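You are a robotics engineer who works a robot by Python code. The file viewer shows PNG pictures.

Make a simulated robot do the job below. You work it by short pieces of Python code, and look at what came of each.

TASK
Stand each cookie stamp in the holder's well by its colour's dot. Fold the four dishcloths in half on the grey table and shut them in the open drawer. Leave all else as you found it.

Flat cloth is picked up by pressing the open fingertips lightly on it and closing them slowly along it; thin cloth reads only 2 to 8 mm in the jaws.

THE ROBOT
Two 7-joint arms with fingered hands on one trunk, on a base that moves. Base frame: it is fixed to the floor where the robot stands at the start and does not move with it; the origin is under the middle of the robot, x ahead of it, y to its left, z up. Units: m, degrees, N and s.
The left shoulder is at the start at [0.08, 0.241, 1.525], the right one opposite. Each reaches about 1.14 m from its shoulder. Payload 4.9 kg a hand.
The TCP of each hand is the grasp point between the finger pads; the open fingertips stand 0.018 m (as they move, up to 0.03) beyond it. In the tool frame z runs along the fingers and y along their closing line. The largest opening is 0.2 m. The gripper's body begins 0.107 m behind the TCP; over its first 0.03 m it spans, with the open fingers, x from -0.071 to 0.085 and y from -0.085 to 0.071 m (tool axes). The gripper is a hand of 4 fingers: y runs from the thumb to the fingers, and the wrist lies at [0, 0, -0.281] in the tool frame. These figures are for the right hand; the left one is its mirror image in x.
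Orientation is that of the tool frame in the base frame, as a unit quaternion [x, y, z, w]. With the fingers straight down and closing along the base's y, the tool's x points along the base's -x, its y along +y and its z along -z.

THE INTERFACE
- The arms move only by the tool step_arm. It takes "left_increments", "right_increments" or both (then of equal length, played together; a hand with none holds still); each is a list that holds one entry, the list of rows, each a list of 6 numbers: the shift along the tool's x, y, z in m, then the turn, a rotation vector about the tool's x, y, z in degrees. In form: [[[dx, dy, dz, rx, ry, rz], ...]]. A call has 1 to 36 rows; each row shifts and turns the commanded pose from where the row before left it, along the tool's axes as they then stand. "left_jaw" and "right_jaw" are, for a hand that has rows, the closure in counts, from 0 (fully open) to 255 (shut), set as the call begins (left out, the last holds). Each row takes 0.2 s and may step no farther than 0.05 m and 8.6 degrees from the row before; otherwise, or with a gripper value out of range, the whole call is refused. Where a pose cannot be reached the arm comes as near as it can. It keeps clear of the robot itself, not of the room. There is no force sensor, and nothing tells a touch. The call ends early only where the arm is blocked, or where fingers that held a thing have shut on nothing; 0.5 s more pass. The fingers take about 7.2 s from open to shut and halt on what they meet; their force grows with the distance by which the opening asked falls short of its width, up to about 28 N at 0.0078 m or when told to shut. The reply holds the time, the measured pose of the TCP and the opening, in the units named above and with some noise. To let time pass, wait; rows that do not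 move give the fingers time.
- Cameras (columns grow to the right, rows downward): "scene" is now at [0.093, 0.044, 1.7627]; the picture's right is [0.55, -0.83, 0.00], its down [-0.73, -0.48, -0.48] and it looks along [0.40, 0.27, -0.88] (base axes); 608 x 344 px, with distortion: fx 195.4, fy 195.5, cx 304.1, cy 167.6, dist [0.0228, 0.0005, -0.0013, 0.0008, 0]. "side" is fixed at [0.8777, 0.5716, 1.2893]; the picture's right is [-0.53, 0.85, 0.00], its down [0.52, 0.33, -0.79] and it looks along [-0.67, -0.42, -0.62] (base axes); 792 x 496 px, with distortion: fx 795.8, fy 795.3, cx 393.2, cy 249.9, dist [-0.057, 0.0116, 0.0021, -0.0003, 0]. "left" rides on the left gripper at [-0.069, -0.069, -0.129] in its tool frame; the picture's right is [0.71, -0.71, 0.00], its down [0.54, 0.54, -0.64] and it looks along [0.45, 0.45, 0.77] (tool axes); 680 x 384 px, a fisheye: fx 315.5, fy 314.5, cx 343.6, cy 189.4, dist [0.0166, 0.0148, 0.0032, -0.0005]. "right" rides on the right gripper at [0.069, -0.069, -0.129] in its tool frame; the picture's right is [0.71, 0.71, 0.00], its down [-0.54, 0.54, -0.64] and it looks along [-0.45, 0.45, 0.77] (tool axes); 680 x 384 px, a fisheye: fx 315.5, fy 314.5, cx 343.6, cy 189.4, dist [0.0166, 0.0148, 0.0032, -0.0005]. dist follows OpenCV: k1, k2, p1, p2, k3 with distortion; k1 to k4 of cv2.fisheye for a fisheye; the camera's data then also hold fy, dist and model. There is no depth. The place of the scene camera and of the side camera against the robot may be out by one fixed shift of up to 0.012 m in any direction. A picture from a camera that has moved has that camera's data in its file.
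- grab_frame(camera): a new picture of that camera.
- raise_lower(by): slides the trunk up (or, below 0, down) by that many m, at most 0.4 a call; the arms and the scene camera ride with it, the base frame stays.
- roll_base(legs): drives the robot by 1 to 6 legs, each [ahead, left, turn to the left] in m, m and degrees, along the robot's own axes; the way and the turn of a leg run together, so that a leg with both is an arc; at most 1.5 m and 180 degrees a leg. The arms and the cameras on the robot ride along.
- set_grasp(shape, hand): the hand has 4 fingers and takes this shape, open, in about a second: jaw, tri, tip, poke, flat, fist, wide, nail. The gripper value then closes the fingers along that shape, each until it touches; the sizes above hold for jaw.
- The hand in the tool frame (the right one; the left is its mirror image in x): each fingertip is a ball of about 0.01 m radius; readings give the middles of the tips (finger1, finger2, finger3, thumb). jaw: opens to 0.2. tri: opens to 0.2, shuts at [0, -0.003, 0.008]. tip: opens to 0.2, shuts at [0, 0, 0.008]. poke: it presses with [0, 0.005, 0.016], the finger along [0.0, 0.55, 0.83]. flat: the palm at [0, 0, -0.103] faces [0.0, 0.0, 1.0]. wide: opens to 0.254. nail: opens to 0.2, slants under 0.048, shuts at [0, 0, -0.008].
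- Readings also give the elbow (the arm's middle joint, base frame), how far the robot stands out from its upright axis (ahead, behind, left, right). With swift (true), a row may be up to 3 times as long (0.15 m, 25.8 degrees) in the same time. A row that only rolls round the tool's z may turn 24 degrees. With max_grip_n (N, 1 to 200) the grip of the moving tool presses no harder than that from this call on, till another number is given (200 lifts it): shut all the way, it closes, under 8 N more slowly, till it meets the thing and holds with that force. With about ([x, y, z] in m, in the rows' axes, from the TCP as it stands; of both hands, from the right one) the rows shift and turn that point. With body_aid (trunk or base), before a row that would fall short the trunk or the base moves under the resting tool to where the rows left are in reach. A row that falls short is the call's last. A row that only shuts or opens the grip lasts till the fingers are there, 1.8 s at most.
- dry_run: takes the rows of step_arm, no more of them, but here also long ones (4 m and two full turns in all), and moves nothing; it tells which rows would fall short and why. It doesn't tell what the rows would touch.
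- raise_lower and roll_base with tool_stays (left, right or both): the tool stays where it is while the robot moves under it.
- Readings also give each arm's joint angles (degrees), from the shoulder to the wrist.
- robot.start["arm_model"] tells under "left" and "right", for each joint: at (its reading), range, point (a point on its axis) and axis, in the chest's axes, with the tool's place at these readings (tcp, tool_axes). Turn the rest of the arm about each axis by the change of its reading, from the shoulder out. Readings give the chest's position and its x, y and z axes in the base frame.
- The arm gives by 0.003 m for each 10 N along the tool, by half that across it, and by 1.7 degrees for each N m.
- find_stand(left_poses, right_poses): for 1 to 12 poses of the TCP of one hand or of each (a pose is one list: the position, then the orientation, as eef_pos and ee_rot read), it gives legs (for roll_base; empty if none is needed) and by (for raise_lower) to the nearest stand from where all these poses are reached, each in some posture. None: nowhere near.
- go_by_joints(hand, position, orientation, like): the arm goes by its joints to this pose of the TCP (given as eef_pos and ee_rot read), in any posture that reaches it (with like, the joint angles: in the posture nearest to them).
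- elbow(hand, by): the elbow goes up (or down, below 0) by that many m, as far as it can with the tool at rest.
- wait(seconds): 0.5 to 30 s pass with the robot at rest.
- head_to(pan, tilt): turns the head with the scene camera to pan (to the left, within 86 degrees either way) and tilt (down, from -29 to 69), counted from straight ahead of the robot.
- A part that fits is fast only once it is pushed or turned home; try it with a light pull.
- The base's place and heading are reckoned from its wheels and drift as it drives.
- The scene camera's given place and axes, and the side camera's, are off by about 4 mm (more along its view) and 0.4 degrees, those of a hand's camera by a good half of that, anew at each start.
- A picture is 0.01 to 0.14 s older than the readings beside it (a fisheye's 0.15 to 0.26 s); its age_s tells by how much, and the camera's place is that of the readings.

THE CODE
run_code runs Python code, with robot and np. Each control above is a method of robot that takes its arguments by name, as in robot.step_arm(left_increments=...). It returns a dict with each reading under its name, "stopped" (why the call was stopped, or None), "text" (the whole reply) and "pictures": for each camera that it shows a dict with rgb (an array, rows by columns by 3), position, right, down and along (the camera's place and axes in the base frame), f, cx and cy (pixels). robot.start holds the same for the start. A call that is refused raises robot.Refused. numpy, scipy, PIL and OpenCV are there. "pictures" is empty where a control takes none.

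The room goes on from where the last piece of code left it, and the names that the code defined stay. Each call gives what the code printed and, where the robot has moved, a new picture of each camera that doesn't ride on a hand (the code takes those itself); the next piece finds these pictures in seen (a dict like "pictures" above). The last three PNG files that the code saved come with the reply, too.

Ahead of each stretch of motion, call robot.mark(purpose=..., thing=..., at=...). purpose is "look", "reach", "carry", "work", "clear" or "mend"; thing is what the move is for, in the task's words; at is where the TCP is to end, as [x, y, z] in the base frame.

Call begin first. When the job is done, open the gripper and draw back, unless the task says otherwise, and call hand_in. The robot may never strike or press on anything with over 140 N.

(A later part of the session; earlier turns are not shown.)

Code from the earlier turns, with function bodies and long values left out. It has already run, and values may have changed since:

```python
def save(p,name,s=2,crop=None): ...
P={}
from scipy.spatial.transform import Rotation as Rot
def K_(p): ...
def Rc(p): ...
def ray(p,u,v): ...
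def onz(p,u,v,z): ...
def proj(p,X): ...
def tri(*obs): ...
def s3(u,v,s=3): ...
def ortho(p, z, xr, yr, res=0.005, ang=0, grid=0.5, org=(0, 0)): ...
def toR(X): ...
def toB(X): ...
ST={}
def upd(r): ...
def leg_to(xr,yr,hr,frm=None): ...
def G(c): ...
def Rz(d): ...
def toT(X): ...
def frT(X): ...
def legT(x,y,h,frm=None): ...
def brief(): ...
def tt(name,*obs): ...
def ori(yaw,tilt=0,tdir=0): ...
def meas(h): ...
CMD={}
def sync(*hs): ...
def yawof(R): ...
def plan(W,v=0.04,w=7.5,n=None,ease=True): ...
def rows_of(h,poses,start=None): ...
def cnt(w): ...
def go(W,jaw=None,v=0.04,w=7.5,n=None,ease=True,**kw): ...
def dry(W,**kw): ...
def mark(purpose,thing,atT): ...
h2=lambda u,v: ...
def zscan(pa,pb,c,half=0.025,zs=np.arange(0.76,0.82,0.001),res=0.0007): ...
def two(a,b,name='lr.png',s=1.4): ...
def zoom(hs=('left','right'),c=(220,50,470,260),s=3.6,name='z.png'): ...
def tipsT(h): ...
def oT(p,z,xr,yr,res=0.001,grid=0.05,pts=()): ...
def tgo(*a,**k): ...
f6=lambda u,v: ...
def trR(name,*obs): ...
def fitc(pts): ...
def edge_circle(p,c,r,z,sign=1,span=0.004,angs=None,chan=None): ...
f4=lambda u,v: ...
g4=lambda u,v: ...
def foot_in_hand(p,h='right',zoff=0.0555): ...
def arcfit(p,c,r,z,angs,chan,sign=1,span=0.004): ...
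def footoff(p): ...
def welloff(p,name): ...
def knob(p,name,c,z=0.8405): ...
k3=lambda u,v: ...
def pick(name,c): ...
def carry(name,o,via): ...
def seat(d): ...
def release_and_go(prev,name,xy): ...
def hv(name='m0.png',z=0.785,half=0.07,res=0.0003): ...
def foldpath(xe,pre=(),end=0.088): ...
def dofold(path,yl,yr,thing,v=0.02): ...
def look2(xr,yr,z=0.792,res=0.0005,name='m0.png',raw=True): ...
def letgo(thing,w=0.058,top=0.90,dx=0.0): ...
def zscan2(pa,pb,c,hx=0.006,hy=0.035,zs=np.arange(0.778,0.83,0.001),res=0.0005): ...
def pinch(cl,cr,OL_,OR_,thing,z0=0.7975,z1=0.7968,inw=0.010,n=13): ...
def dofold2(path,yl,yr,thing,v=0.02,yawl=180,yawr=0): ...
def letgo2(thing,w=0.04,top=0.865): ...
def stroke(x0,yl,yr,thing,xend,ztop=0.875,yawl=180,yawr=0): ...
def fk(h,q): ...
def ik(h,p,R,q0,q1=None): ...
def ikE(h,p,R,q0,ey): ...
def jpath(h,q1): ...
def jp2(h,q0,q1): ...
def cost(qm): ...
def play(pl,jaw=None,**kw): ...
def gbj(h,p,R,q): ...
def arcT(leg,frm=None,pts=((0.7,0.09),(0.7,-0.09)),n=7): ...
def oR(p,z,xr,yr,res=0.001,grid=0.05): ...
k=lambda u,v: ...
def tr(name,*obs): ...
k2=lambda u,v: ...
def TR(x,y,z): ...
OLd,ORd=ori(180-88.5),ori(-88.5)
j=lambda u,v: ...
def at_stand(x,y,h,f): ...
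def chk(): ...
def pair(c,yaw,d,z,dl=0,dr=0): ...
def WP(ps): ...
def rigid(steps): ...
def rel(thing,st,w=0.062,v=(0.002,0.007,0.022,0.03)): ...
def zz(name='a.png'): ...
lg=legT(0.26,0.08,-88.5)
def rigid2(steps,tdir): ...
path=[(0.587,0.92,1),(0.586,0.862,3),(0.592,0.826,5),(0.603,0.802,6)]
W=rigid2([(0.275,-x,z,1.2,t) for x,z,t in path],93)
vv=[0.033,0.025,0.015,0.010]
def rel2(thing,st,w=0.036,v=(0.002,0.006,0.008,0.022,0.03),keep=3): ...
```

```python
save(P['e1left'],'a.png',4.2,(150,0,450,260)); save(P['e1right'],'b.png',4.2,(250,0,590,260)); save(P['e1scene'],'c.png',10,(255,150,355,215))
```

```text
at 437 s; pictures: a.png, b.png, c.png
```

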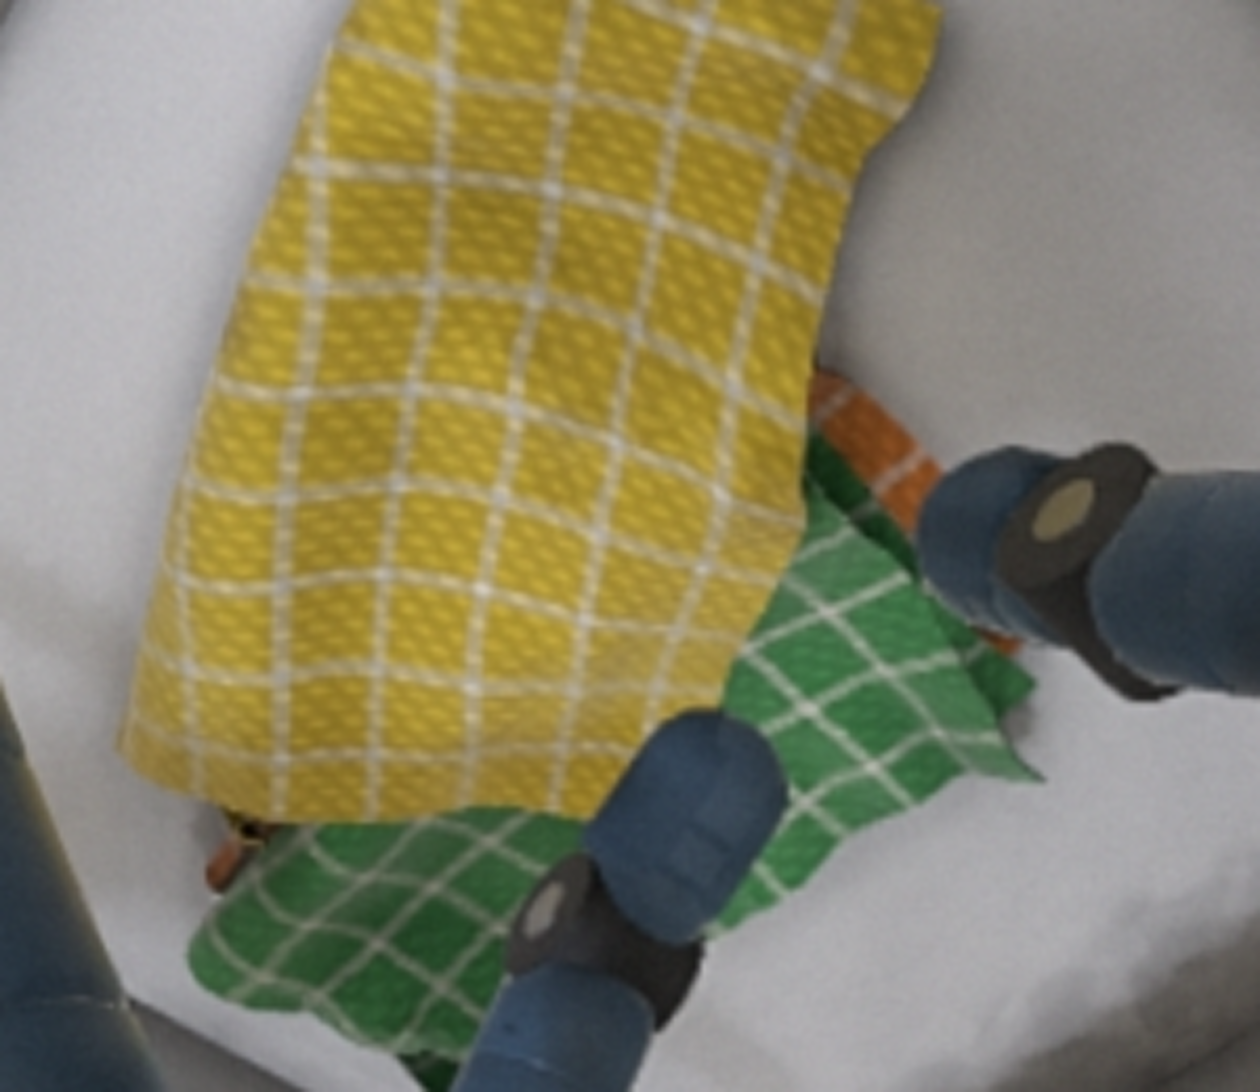

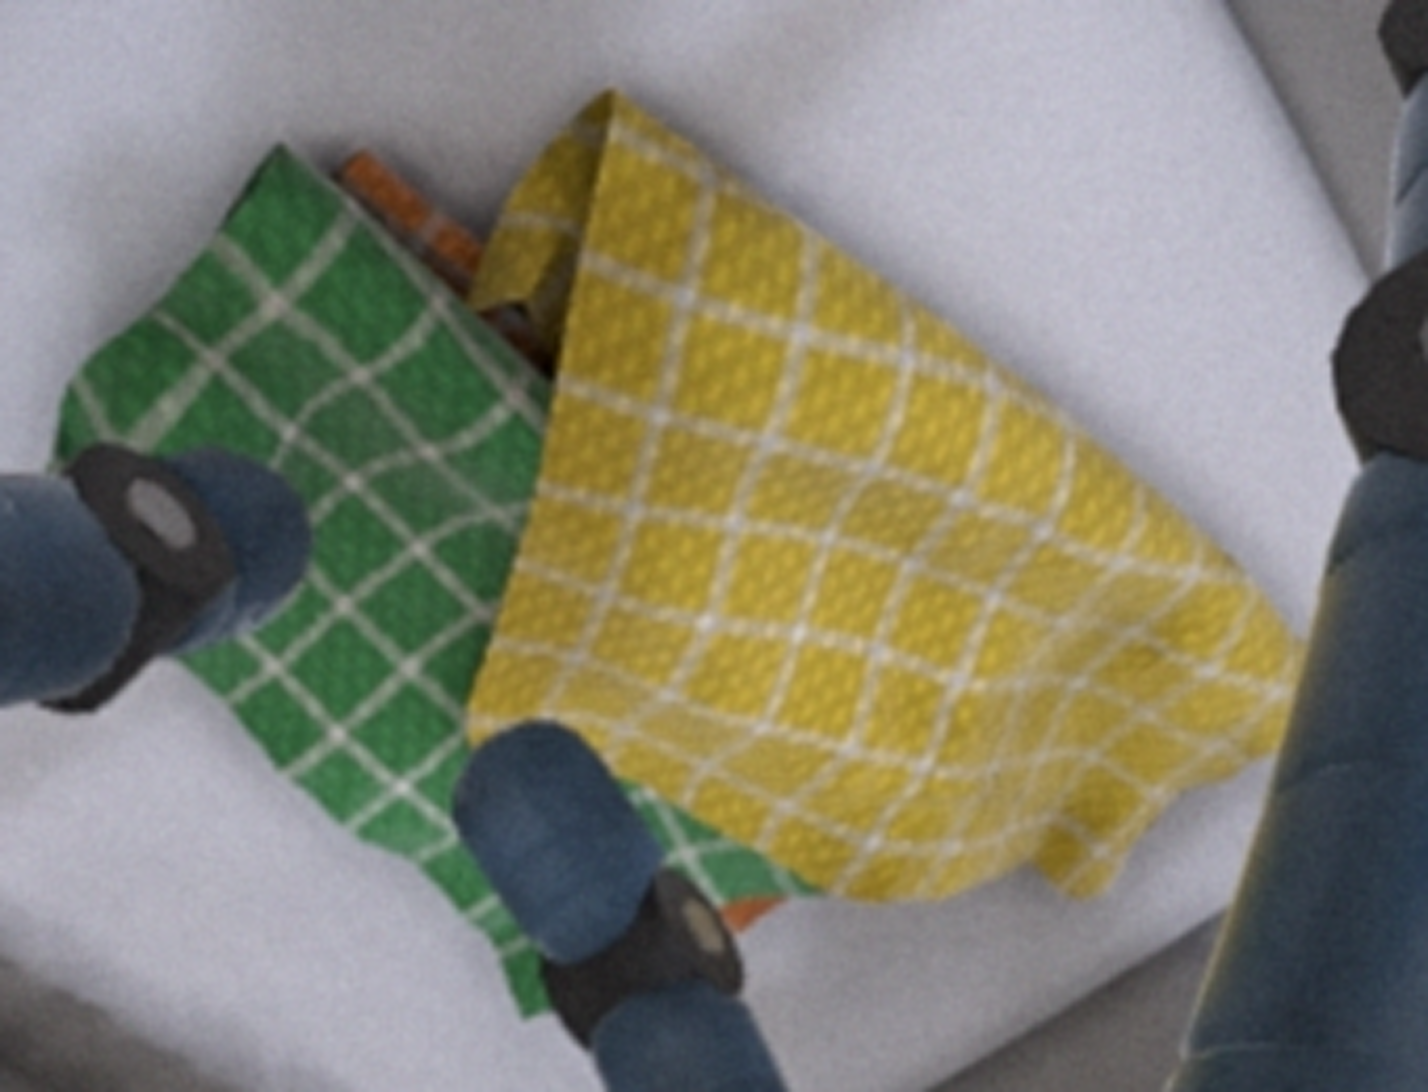

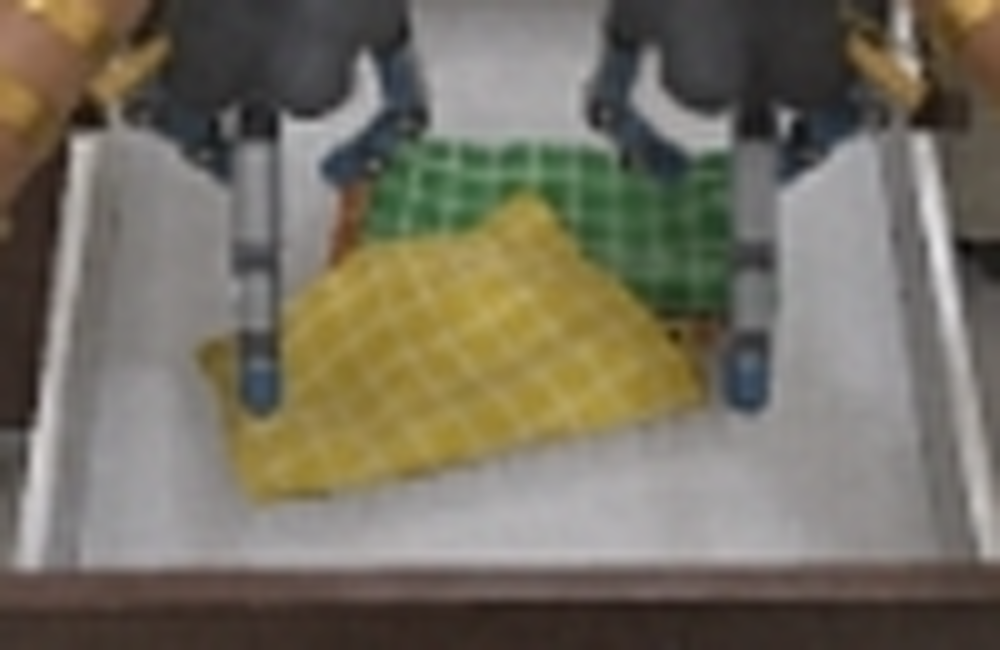

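```python
La,Ra=P['e1left'],P['e1right']
kl=lambda u,v:(150+(u+.5)/4.2-.5,(v+.5)/4.2-.5); kr=lambda u,v:(250+(u+.5)/4.2-.5,(v+.5)/4.2-.5)
for n,l,r in [('edge b',(200,800),(583,258)),('edge c',(280,820),(558,380)),('edge d',(375,818),(538,488)),('edge e',(470,805),(518,570)),('edge f',(555,812),(495,645)),
  ('1b',(192,755),(690,297)),('1c',(282,760),(660,418)),('1d',(377,755),(635,512)),('1e',(472,750),(608,597)),('1f',(565,750),(578,660)),
  ('2b',(190,680),(800,335)),('2c',(283,675),(765,443)),('2d',(380,675),(735,522)),('2e',(475,687),(710,625)),('2f',(572,690),(672,698)),('2g',(660,688),(625,738)),
  ('3e',(483,590),(800,632)),('3f',(583,620),(770,728)),('4e',(500,495),(875,655)),('4f',(600,535),(853,750)),('4g',(705,567),(787,805)),('nose corner',(120,748),(615,90)),('bottom corner',(228,812),(468,305)),('green corner',(1045,780),(525,1020))]:
    tr(n,(La,*kl(*l)),(Ra,*kr(*r)))
Sa=P['e1scene']; ks=lambda u,v:(255+(u+.5)/10-.5,150+(v+.5)/10-.5)
for n,uv,z in(('top right',(525,192),0.80),('top left',(195,350),0.775),('nose left',(255,502),0.775),('nose right',(708,403),0.785),('orange left nose',(330,250),0.775)): print(n,toR(onz(Sa,*ks(*uv),z)).round(3))
print(toR(onz(La,*kl(940,8),0.775)).round(3),toR(onz(Ra,*kr(1085,897),0.775)).round(3))
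```

```text
edge b [0.5937 0.1765 0.7908] [1.3, 1.7]
edge c [0.6144 0.1926 0.7951] [1.0, 1.3]
edge d [0.6349 0.211  0.7918] [0.8, 0.9]
edge e [0.6544 0.2282 0.7839] [0.5, 0.5]
edge f [0.6737 0.242  0.7815] [0.6, 0.6]
1b [0.5822 0.1957 0.7969] [1.9, 2.4]
1c [0.6031 0.2134 0.7967] [1.0, 1.2]
1d [0.6224 0.2304 0.7921] [0.9, 1.0]
1e [0.642  0.2469 0.7872] [0.4, 0.4]
1f [0.6617 0.2605 0.7805] [0.8, 0.8]
2b [0.5692 0.2177 0.797 ] [2.0, 2.4]
2c [0.589  0.2352 0.7938] [0.8, 0.9]
2d [0.6078 0.2502 0.7888] [1.8, 1.9]
2e [0.6277 0.2675 0.792 ] [1.1, 1.2]
2f [0.6482 0.2818 0.7876] [0.4, 0.3]
2g [0.6686 0.2916 0.7763] [0.1, 0.1]
3e [0.6127 0.2883 0.7867] [1.2, 1.1]
3f [0.6337 0.3032 0.7934] [1.2, 1.1]
4e [0.6008 0.3099 0.7838] [0.3, 0.2]
4f [0.6208 0.3241 0.7944] [1.5, 1.2]
4g [0.6459 0.3326 0.789 ] [1.1, 0.9]
nose corner [0.5666 0.1573 0.774 ] [1.8, 2.5]
bottom corner [0.6116 0.17   0.7835] [5.1, 7.1]
green corner [0.7541 0.3508 0.7889] [0.2, 0.1]
top right [0.694 0.276 0.8  ]
top left [0.593 0.462 0.775]
nose left [0.499 0.416 0.775]
nose right [0.566 0.169 0.785]
orange left nose [0.664 0.39  0.775]
[0.59  0.457 0.775] [0.594 0.452 0.775]
at 437 s; pictures: none, as the robot has not moved
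```

```python
sync()
ORp=ori(-88.5-60)
W={'left':[(TR(0.62,0.50,0.945),OLd)],'right':[(TR(0.612,0.235,0.93),ORp)]}
dry(W)
mark('mend','yellow dishcloth',W['right'][-1][0])
tgo(W,v=0.03)
upd(robot.set_grasp(shape='poke',hand='right')); print(np.round(ST['right_fingertips'],4).tolist()); brief()
for c in('left','right','side'): P['e2'+c]=G(c)
two(P['e2left'],P['e2right'],s=1.2)
save(np.hstack([oR(P['e2'+c],0.785,(0.44,0.80),(0.10,0.50),0.00055,0.02) for c in('left','right')]),'a.png',1)
```

```text
10 every row is in reach
left fingertips at the last pose, as now bent (base frame): [[0.259, 0.635, 0.959], [0.404, 0.667, 0.938], [0.528, 0.749, 0.96], [0.383, 0.718, 0.938]]
right fingertips at the last pose, as now bent (base frame): [[0.367, 0.531, 0.944], [0.499, 0.465, 0.923], [0.6, 0.355, 0.944], [0.466, 0.421, 0.923]]
left n 10 at [ 0.5    -0.6194  0.9452] err [-0.   0.6  0.2] [-0.1 -0.1 -0. ] w 0.0348 f2 [0.0284 0.0072] th [-0.0279  0.0077] q [  32   33  -52   87   26 -106  -68]
right n 10 at [ 0.2354 -0.612   0.9304] err [0.4 0.  0.4] [0.2 0.1 0.2] w 0.035 f2 [0.0275 0.0083] th [-0.0281  0.0084] q [  15   32  -49   84   25 -105    7]
[[0.0319, -0.0004, -0.037], [0.0001, 0.0334, -0.035], [-0.0321, 0.0003, -0.0374], [-0.0001, 0.0071, 0.004]]
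left T [ 0.4996 -0.6196  0.9452] w 0.0348 tip q [31.8, 32.7, -51.8, 87.0, 26.0, -106.4, -67.9] elbT [ 0.62 -0.23  1.15]
right T [ 0.2353 -0.6119  0.9305] w 0.0 poke q [15.1, 32.4, -49.0, 83.7, 24.6, -104.8, 6.6] elbT [-0.   -0.28  1.14]
base T [0.261 0.078] -87.5 chest z 1.5084 t 441.4
at 441 s; pictures: scene, side, lr.png, a.png
```

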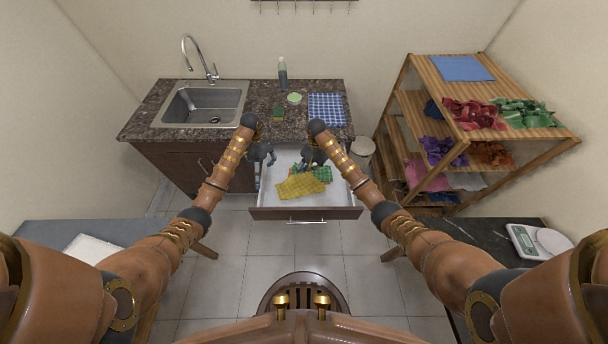

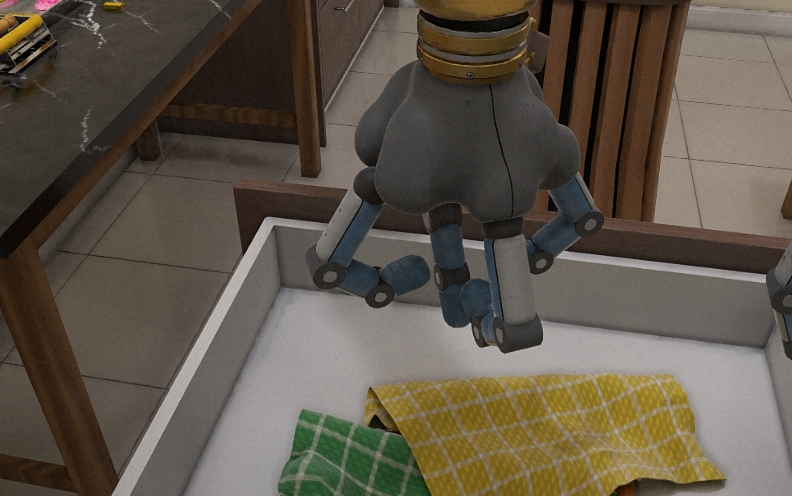

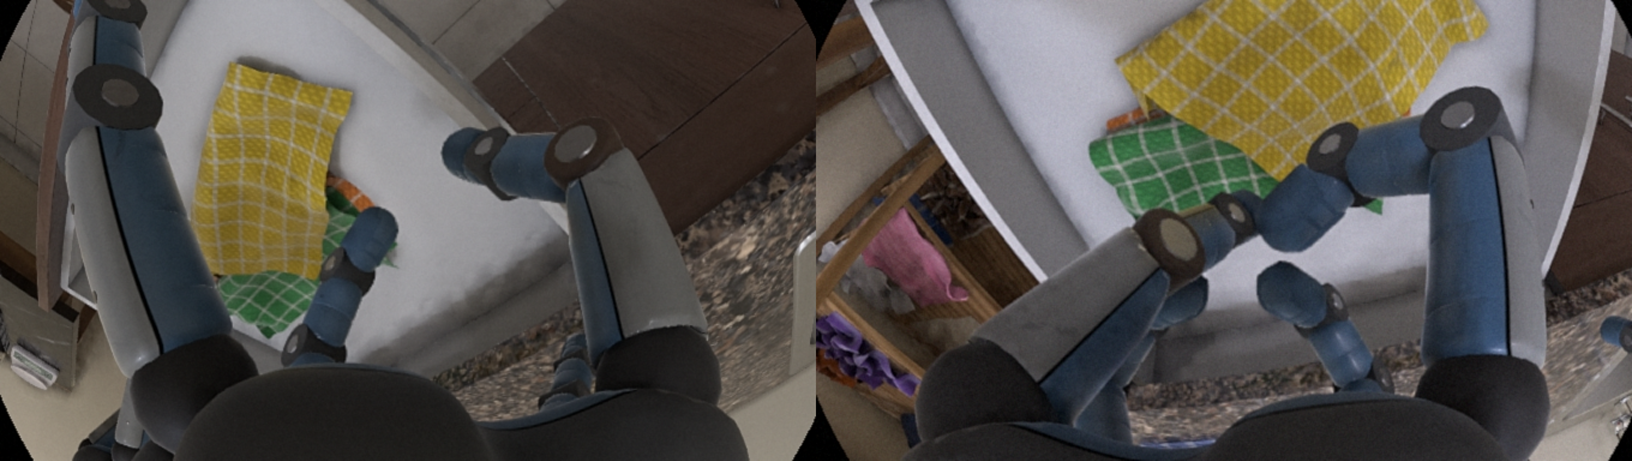

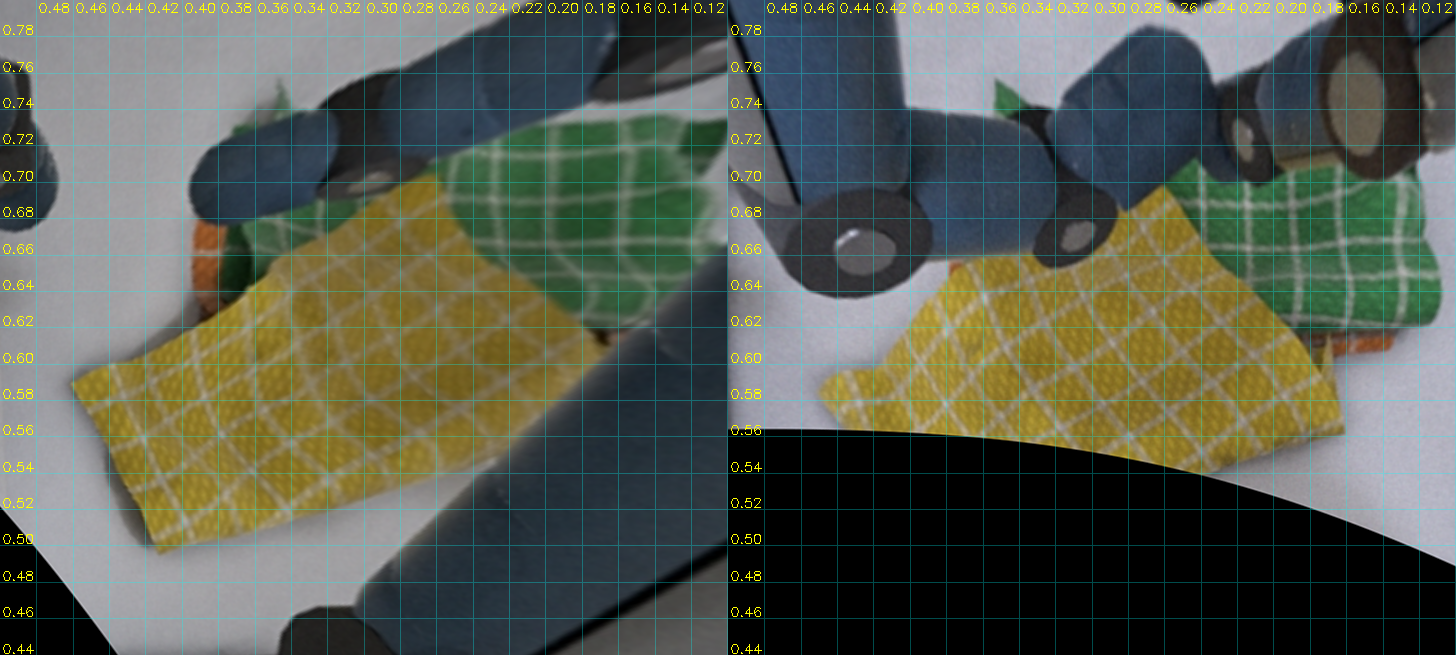

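```python
sync('right')
mark('mend','yellow dishcloth',TR(0.565,0.237,0.7825))
tgo({'right':[(TR(0.600,0.253,0.83),ORp),(TR(0.598,0.256,0.797),ORp),(TR(0.597,0.256,0.7825),ORp)]},v=[0.028,0.015,0.005])
print(np.round(ST['right_fingertips'][3],4))
tgo({'right':[(TR(0.565,0.238,0.7825),ORp)]},v=0.006)
def lk(tag,z=0.78):
    for c in('left','right','side'): P[tag+c]=G(c)
    two(P[tag+'left'],P[tag+'right'],s=1.2); save(P[tag+'side'],'b.png',2.2,(150,220,792,496))
    save(np.hstack([oR(P[tag+c],z,(0.44,0.80),(0.10,0.50),0.00055,0.02) for c in('left','right')]),'a.png',1)
lk('e3')
```

```text
right n 11 at [ 0.2568 -0.5979  0.7865] err [ 0.8 -0.9  4. ] [-0.1 -0.2 -0.4] w 0.0 f2 [ 0.034  -0.0388] th [0.0014 0.0071] q [ 10  29 -49  67  22 -86   6]
[0.0001 0.0014 0.0071]
right n 8 at [ 0.2402 -0.5678  0.7877] err [ 2.2 -2.8  5.2] [-0.4 -0.7 -0.3] w 0.0 f2 [ 0.034  -0.0388] th [0.001  0.0076] q [ 16  24 -52  75  19 -89   5]
at 446 s; pictures: scene, side, lr.png, b.png, a.png
```

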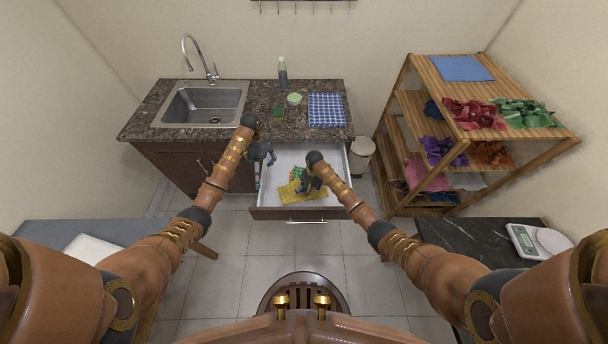

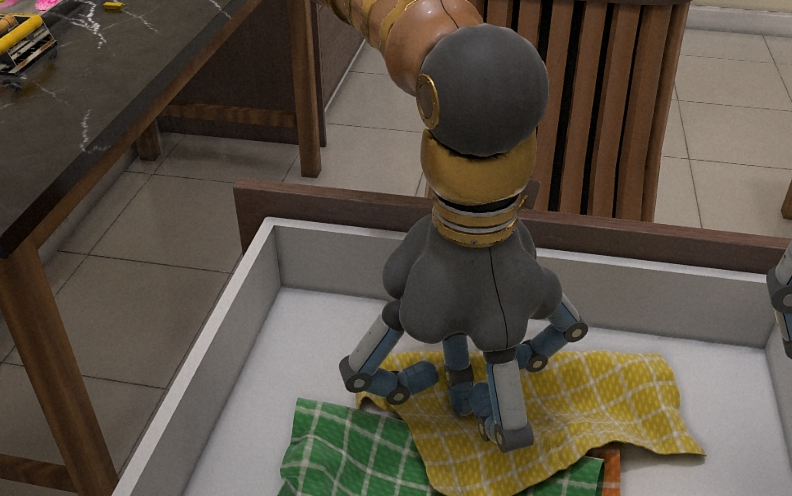

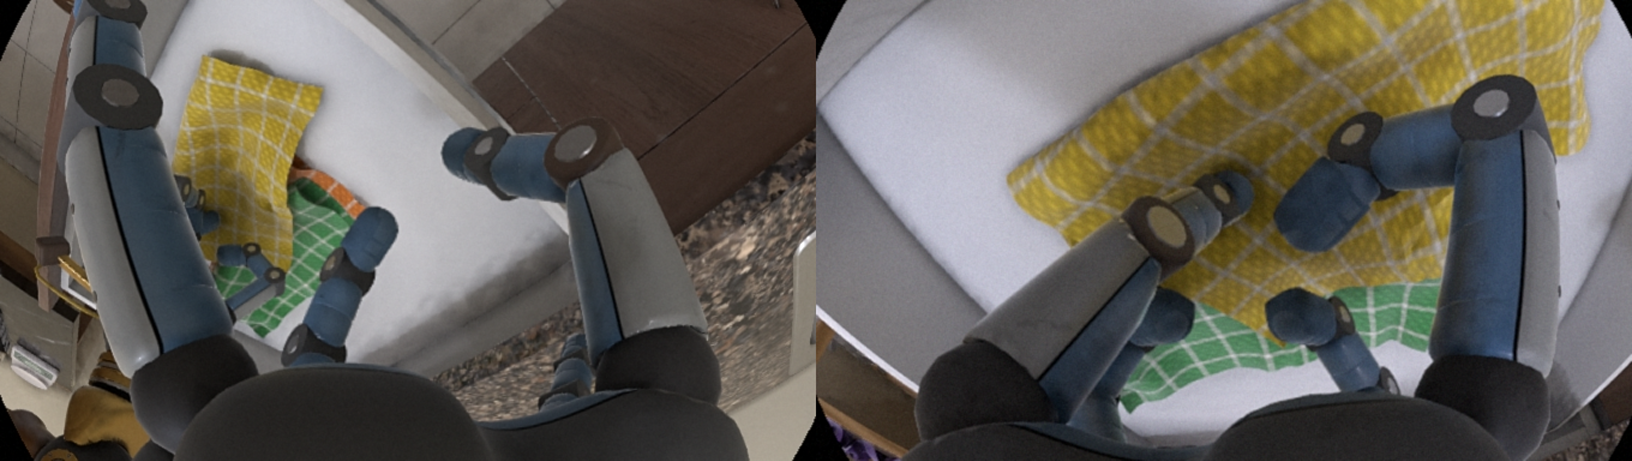

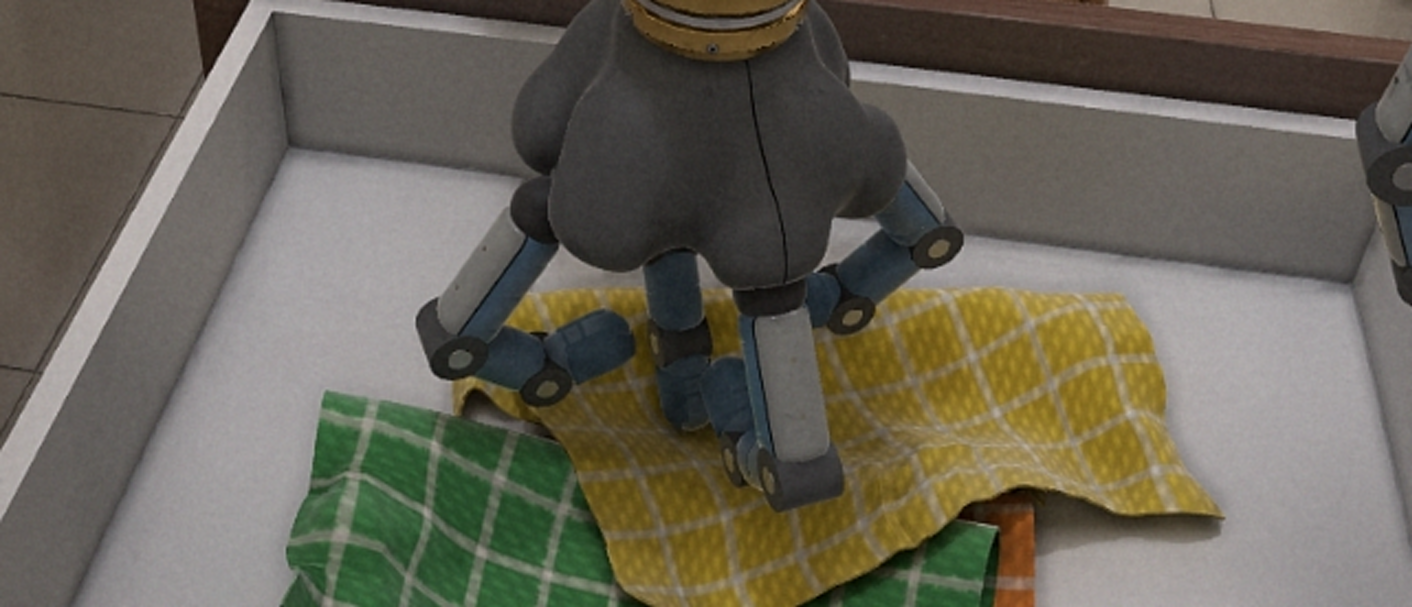

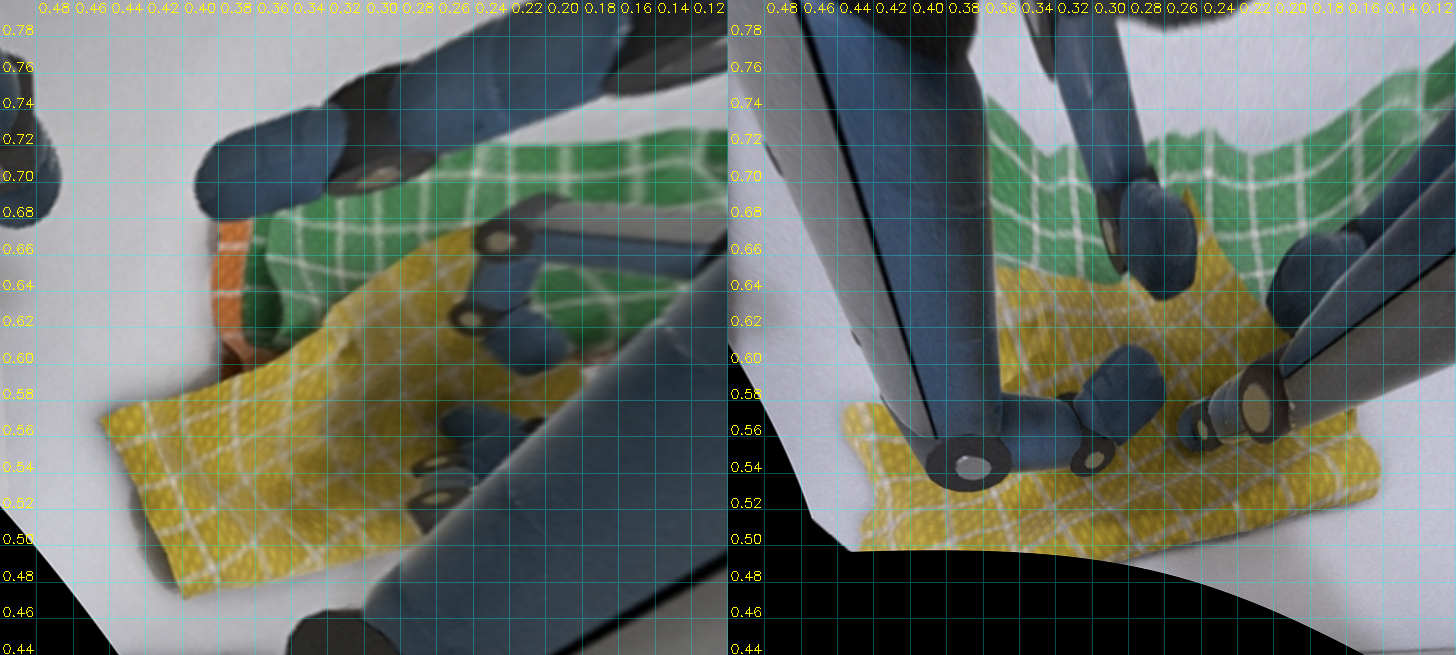

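```python
mark('mend','yellow dishcloth',TR(0.545,0.227,0.7895))
tgo({'right':[(TR(0.567,0.239,0.7897),ORp),(TR(0.545,0.227,0.7895),ORp)]},v=[0.004,0.005])
lk('e4')
```

```text
right n 9 at [ 0.2279 -0.5457  0.7894] err [ 0.9 -0.7 -0.1] [-0.  -0.4 -0.4] w 0.0 f2 [ 0.034  -0.0388] th [-0.0014  0.0079] q [ 20  20 -52  80  16 -92   3]
at 448 s; pictures: scene, side, lr.png, b.png, a.png
```

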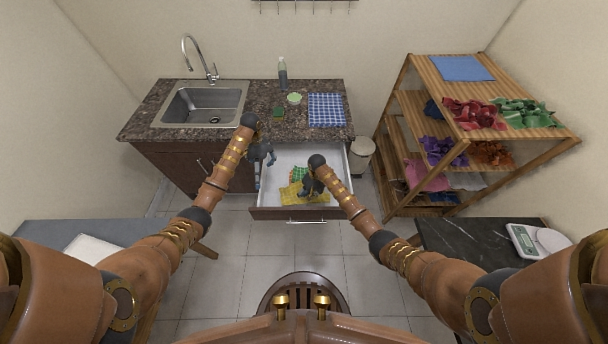

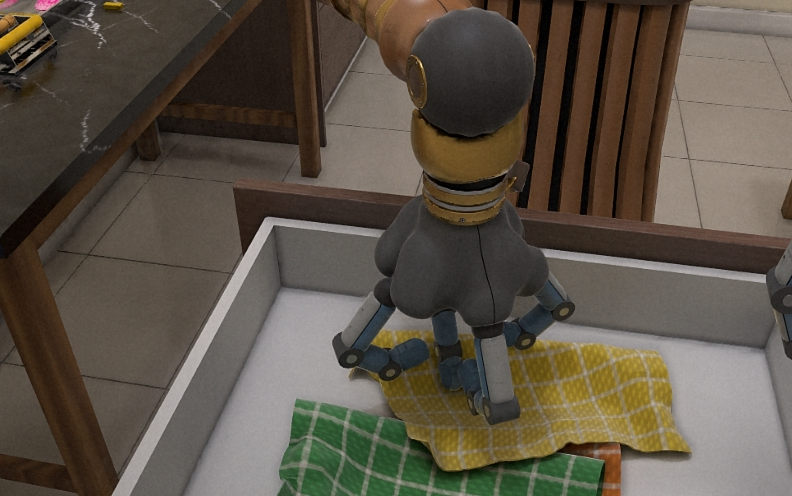

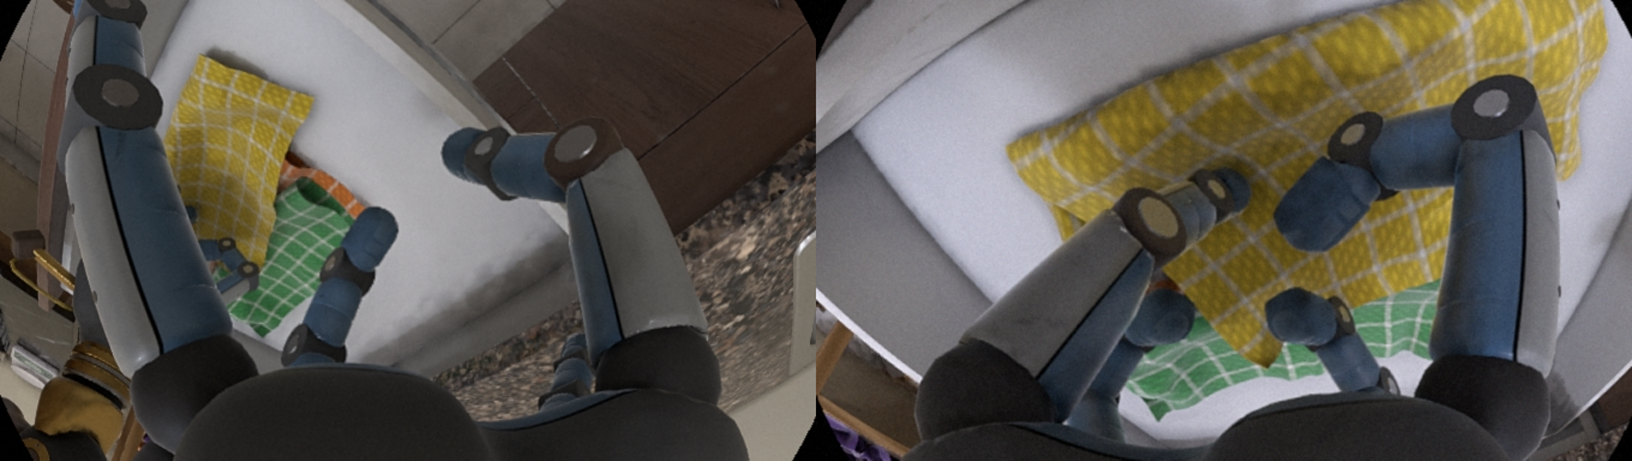

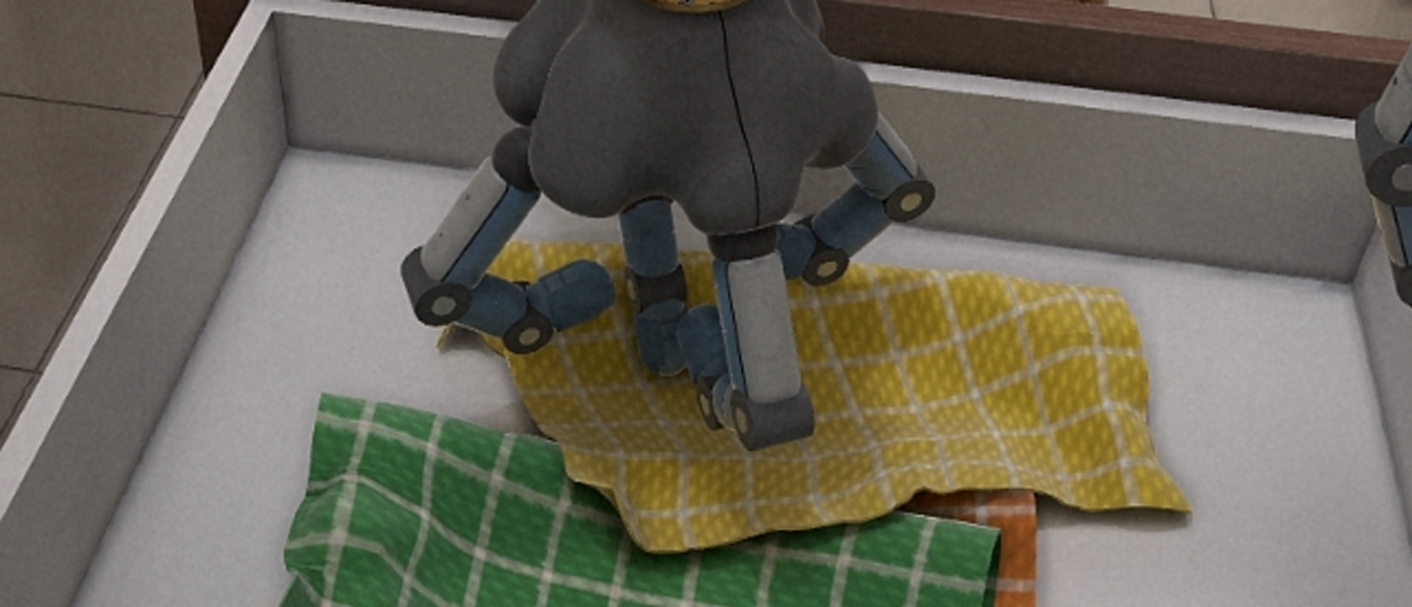

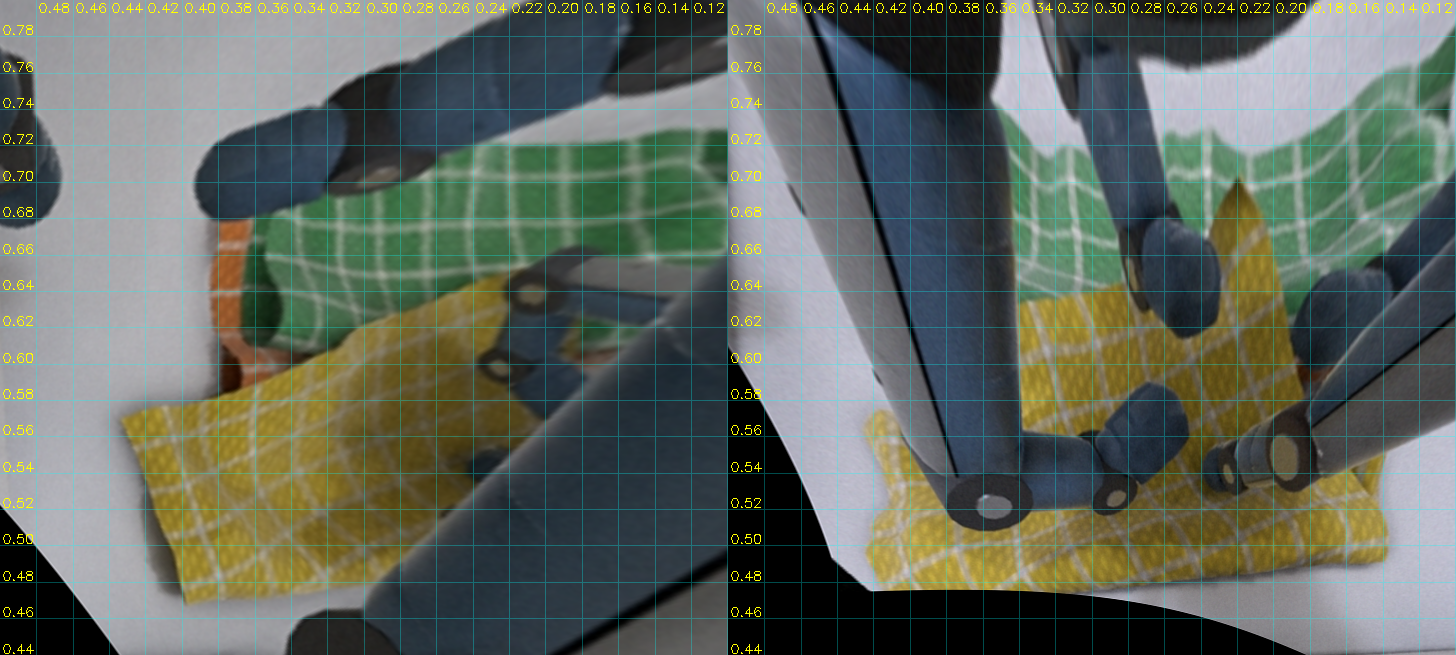

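```python
mark('mend','yellow dishcloth',TR(0.556,0.227,0.792))
tgo({'right':[(TR(0.574,0.231,0.7893),ORp)]},v=0.007)
P['e5side']=G('side'); P['e5right']=G('right')
tgo({'right':[(TR(0.573,0.231,0.792),ORp),(TR(0.552,0.227,0.792),ORp)]},v=[0.003,0.005])
lk('e6'); save(np.vstack([P[t+'side']['rgb'][290:496,250:750] for t in('e5','e6')]),'b.png',2.4); two(P['e5right'],P['e6right'],s=1.2)
```

```text
right n 6 at [ 0.2316 -0.5749  0.7892] err [ 0.6 -0.9 -0.1] [ 0.  -0.3 -0.4] w 0.0 f2 [ 0.034  -0.0388] th [0.0006 0.0076] q [ 16  24 -51  74  19 -90   4]
right n 7 at [ 0.2278 -0.5526  0.7916] err [ 0.8 -0.6 -0.4] [-0.1 -0.2 -0.4] w 0.0 f2 [ 0.034  -0.0388] th [0.0006 0.0076] q [ 19  21 -52  79  16 -92   3]
at 452 s; pictures: scene, side, a.png, b.png, lr.png
```

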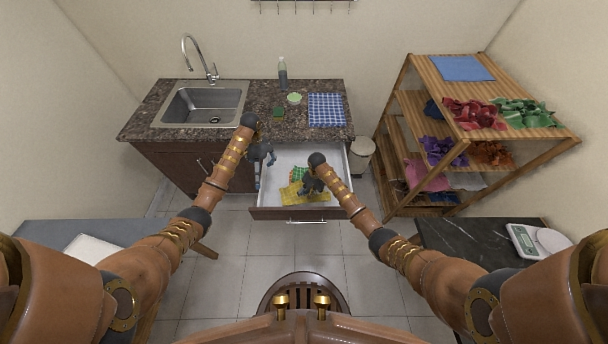

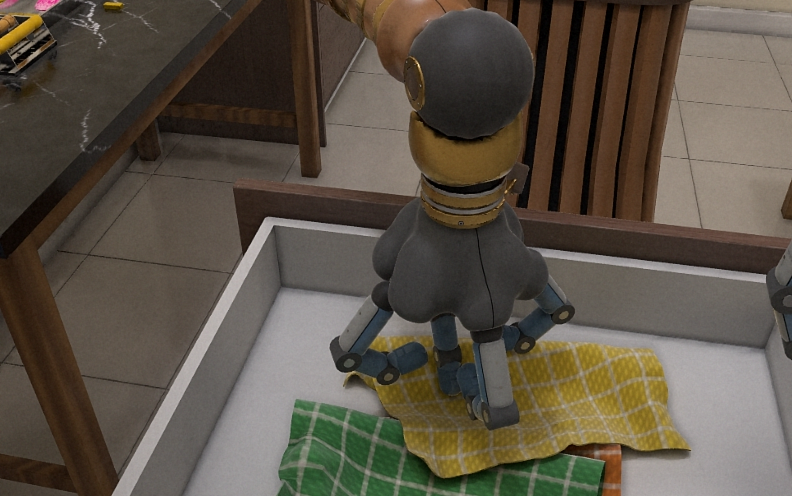

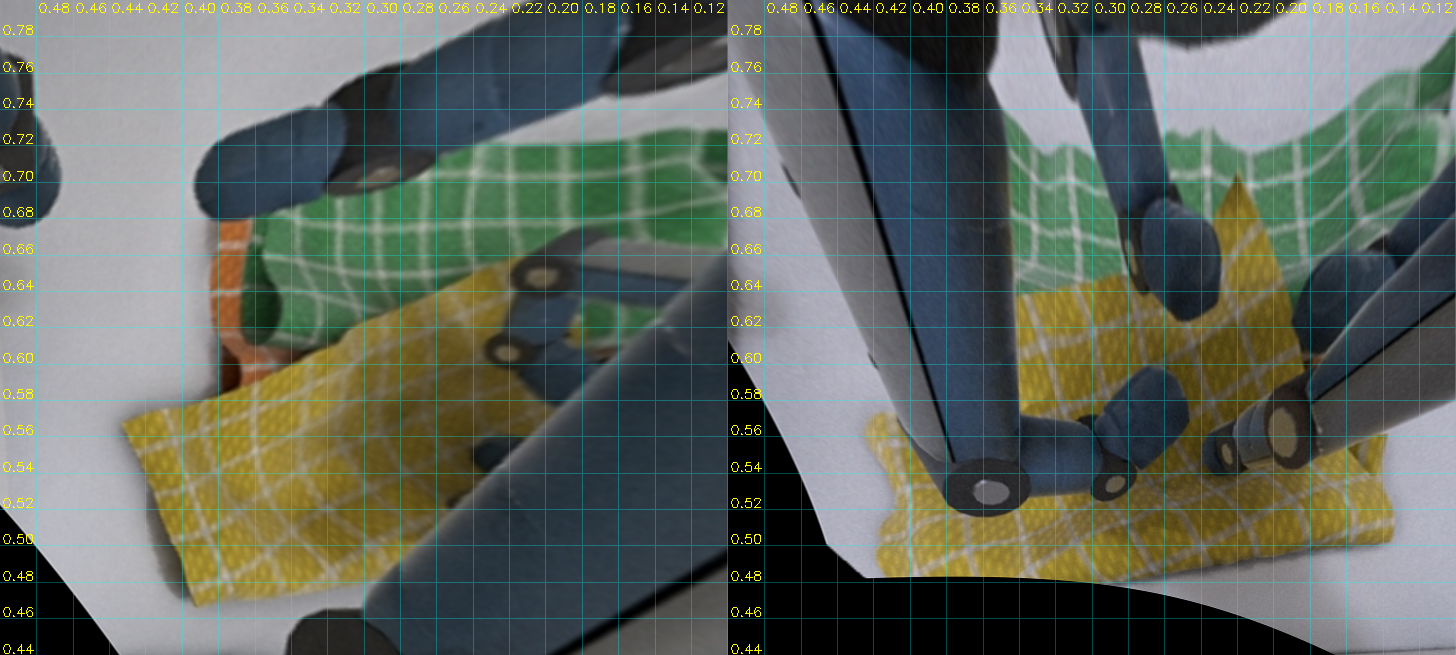

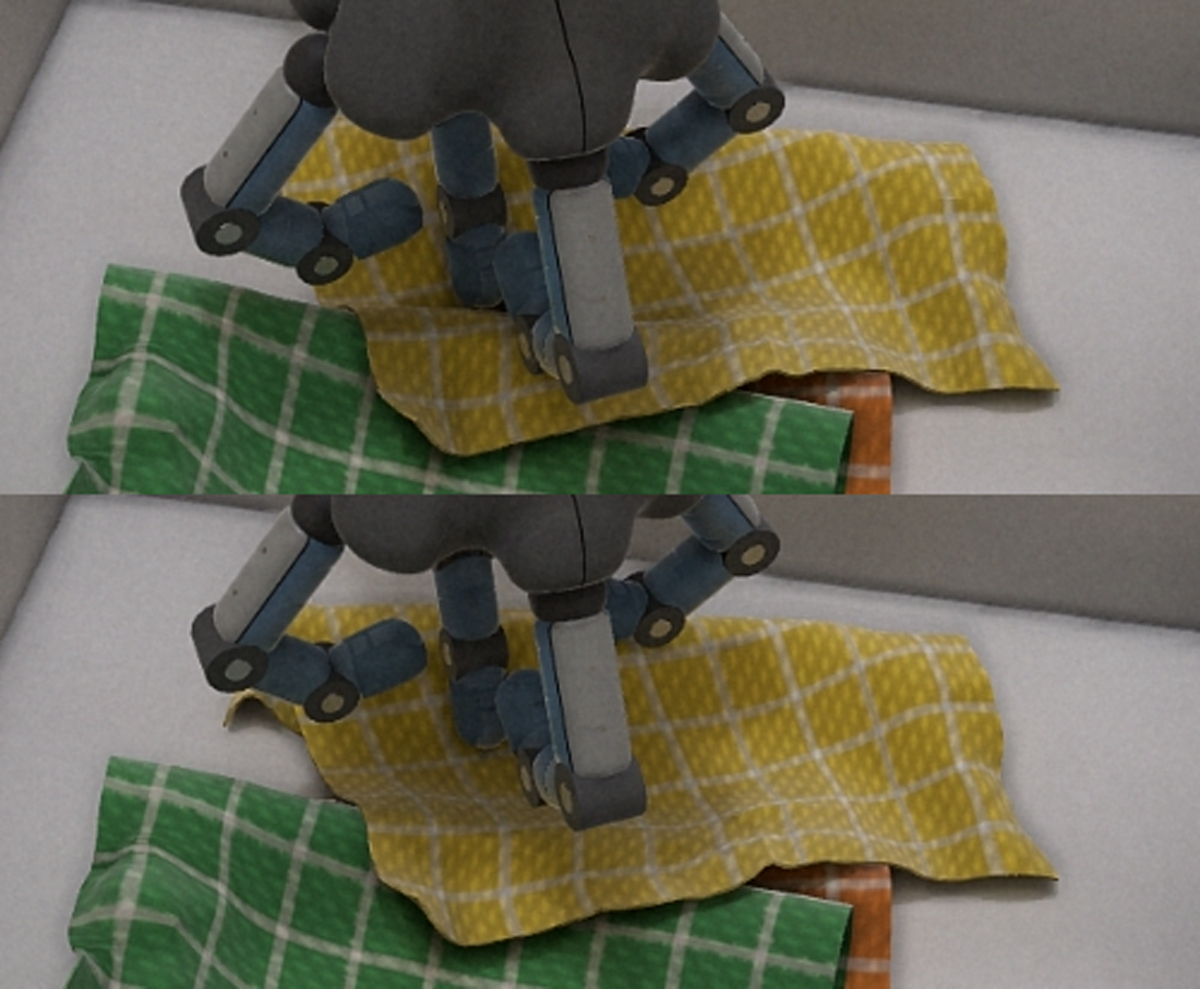

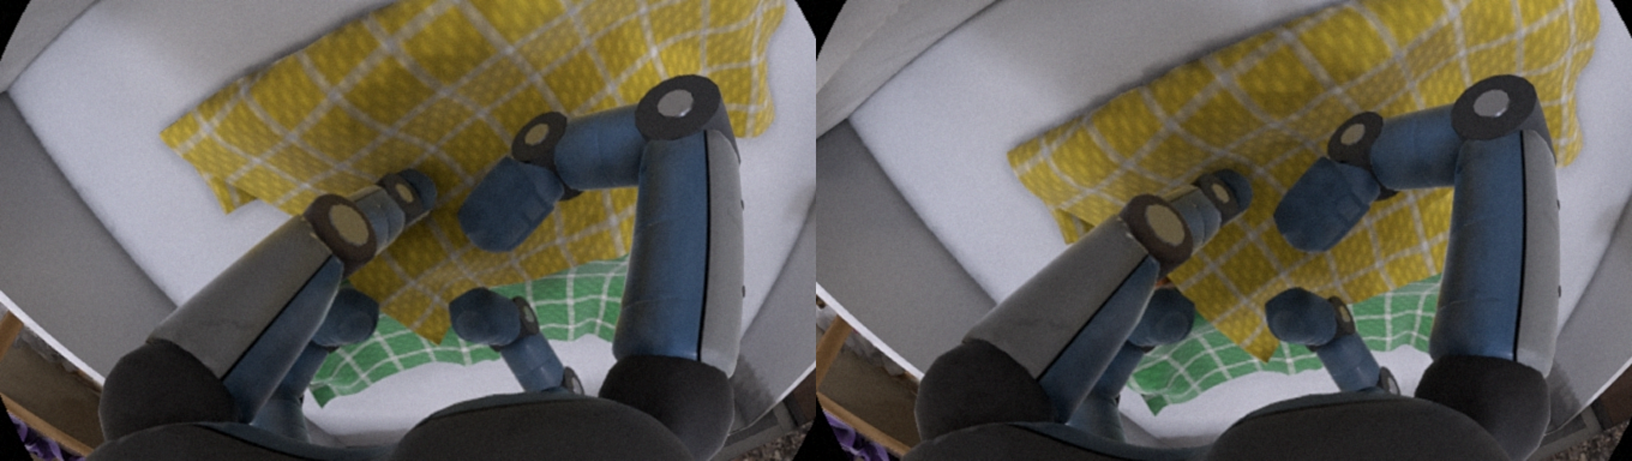

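```python
save(np.hstack([oR(P[t+'right'],0.775,(0.44,0.66),(0.10,0.30),0.0005,0.02) for t in('e3','e4','e5','e6')]),'a.png',1)
save(np.vstack([np.hstack([P[t+'side']['rgb'][300:496,260:500] for t in ts]) for ts in(('e3','e4'),('e5','e6'))]),'b.png',3)
```

```text
at 452 s; pictures: a.png, b.png
```

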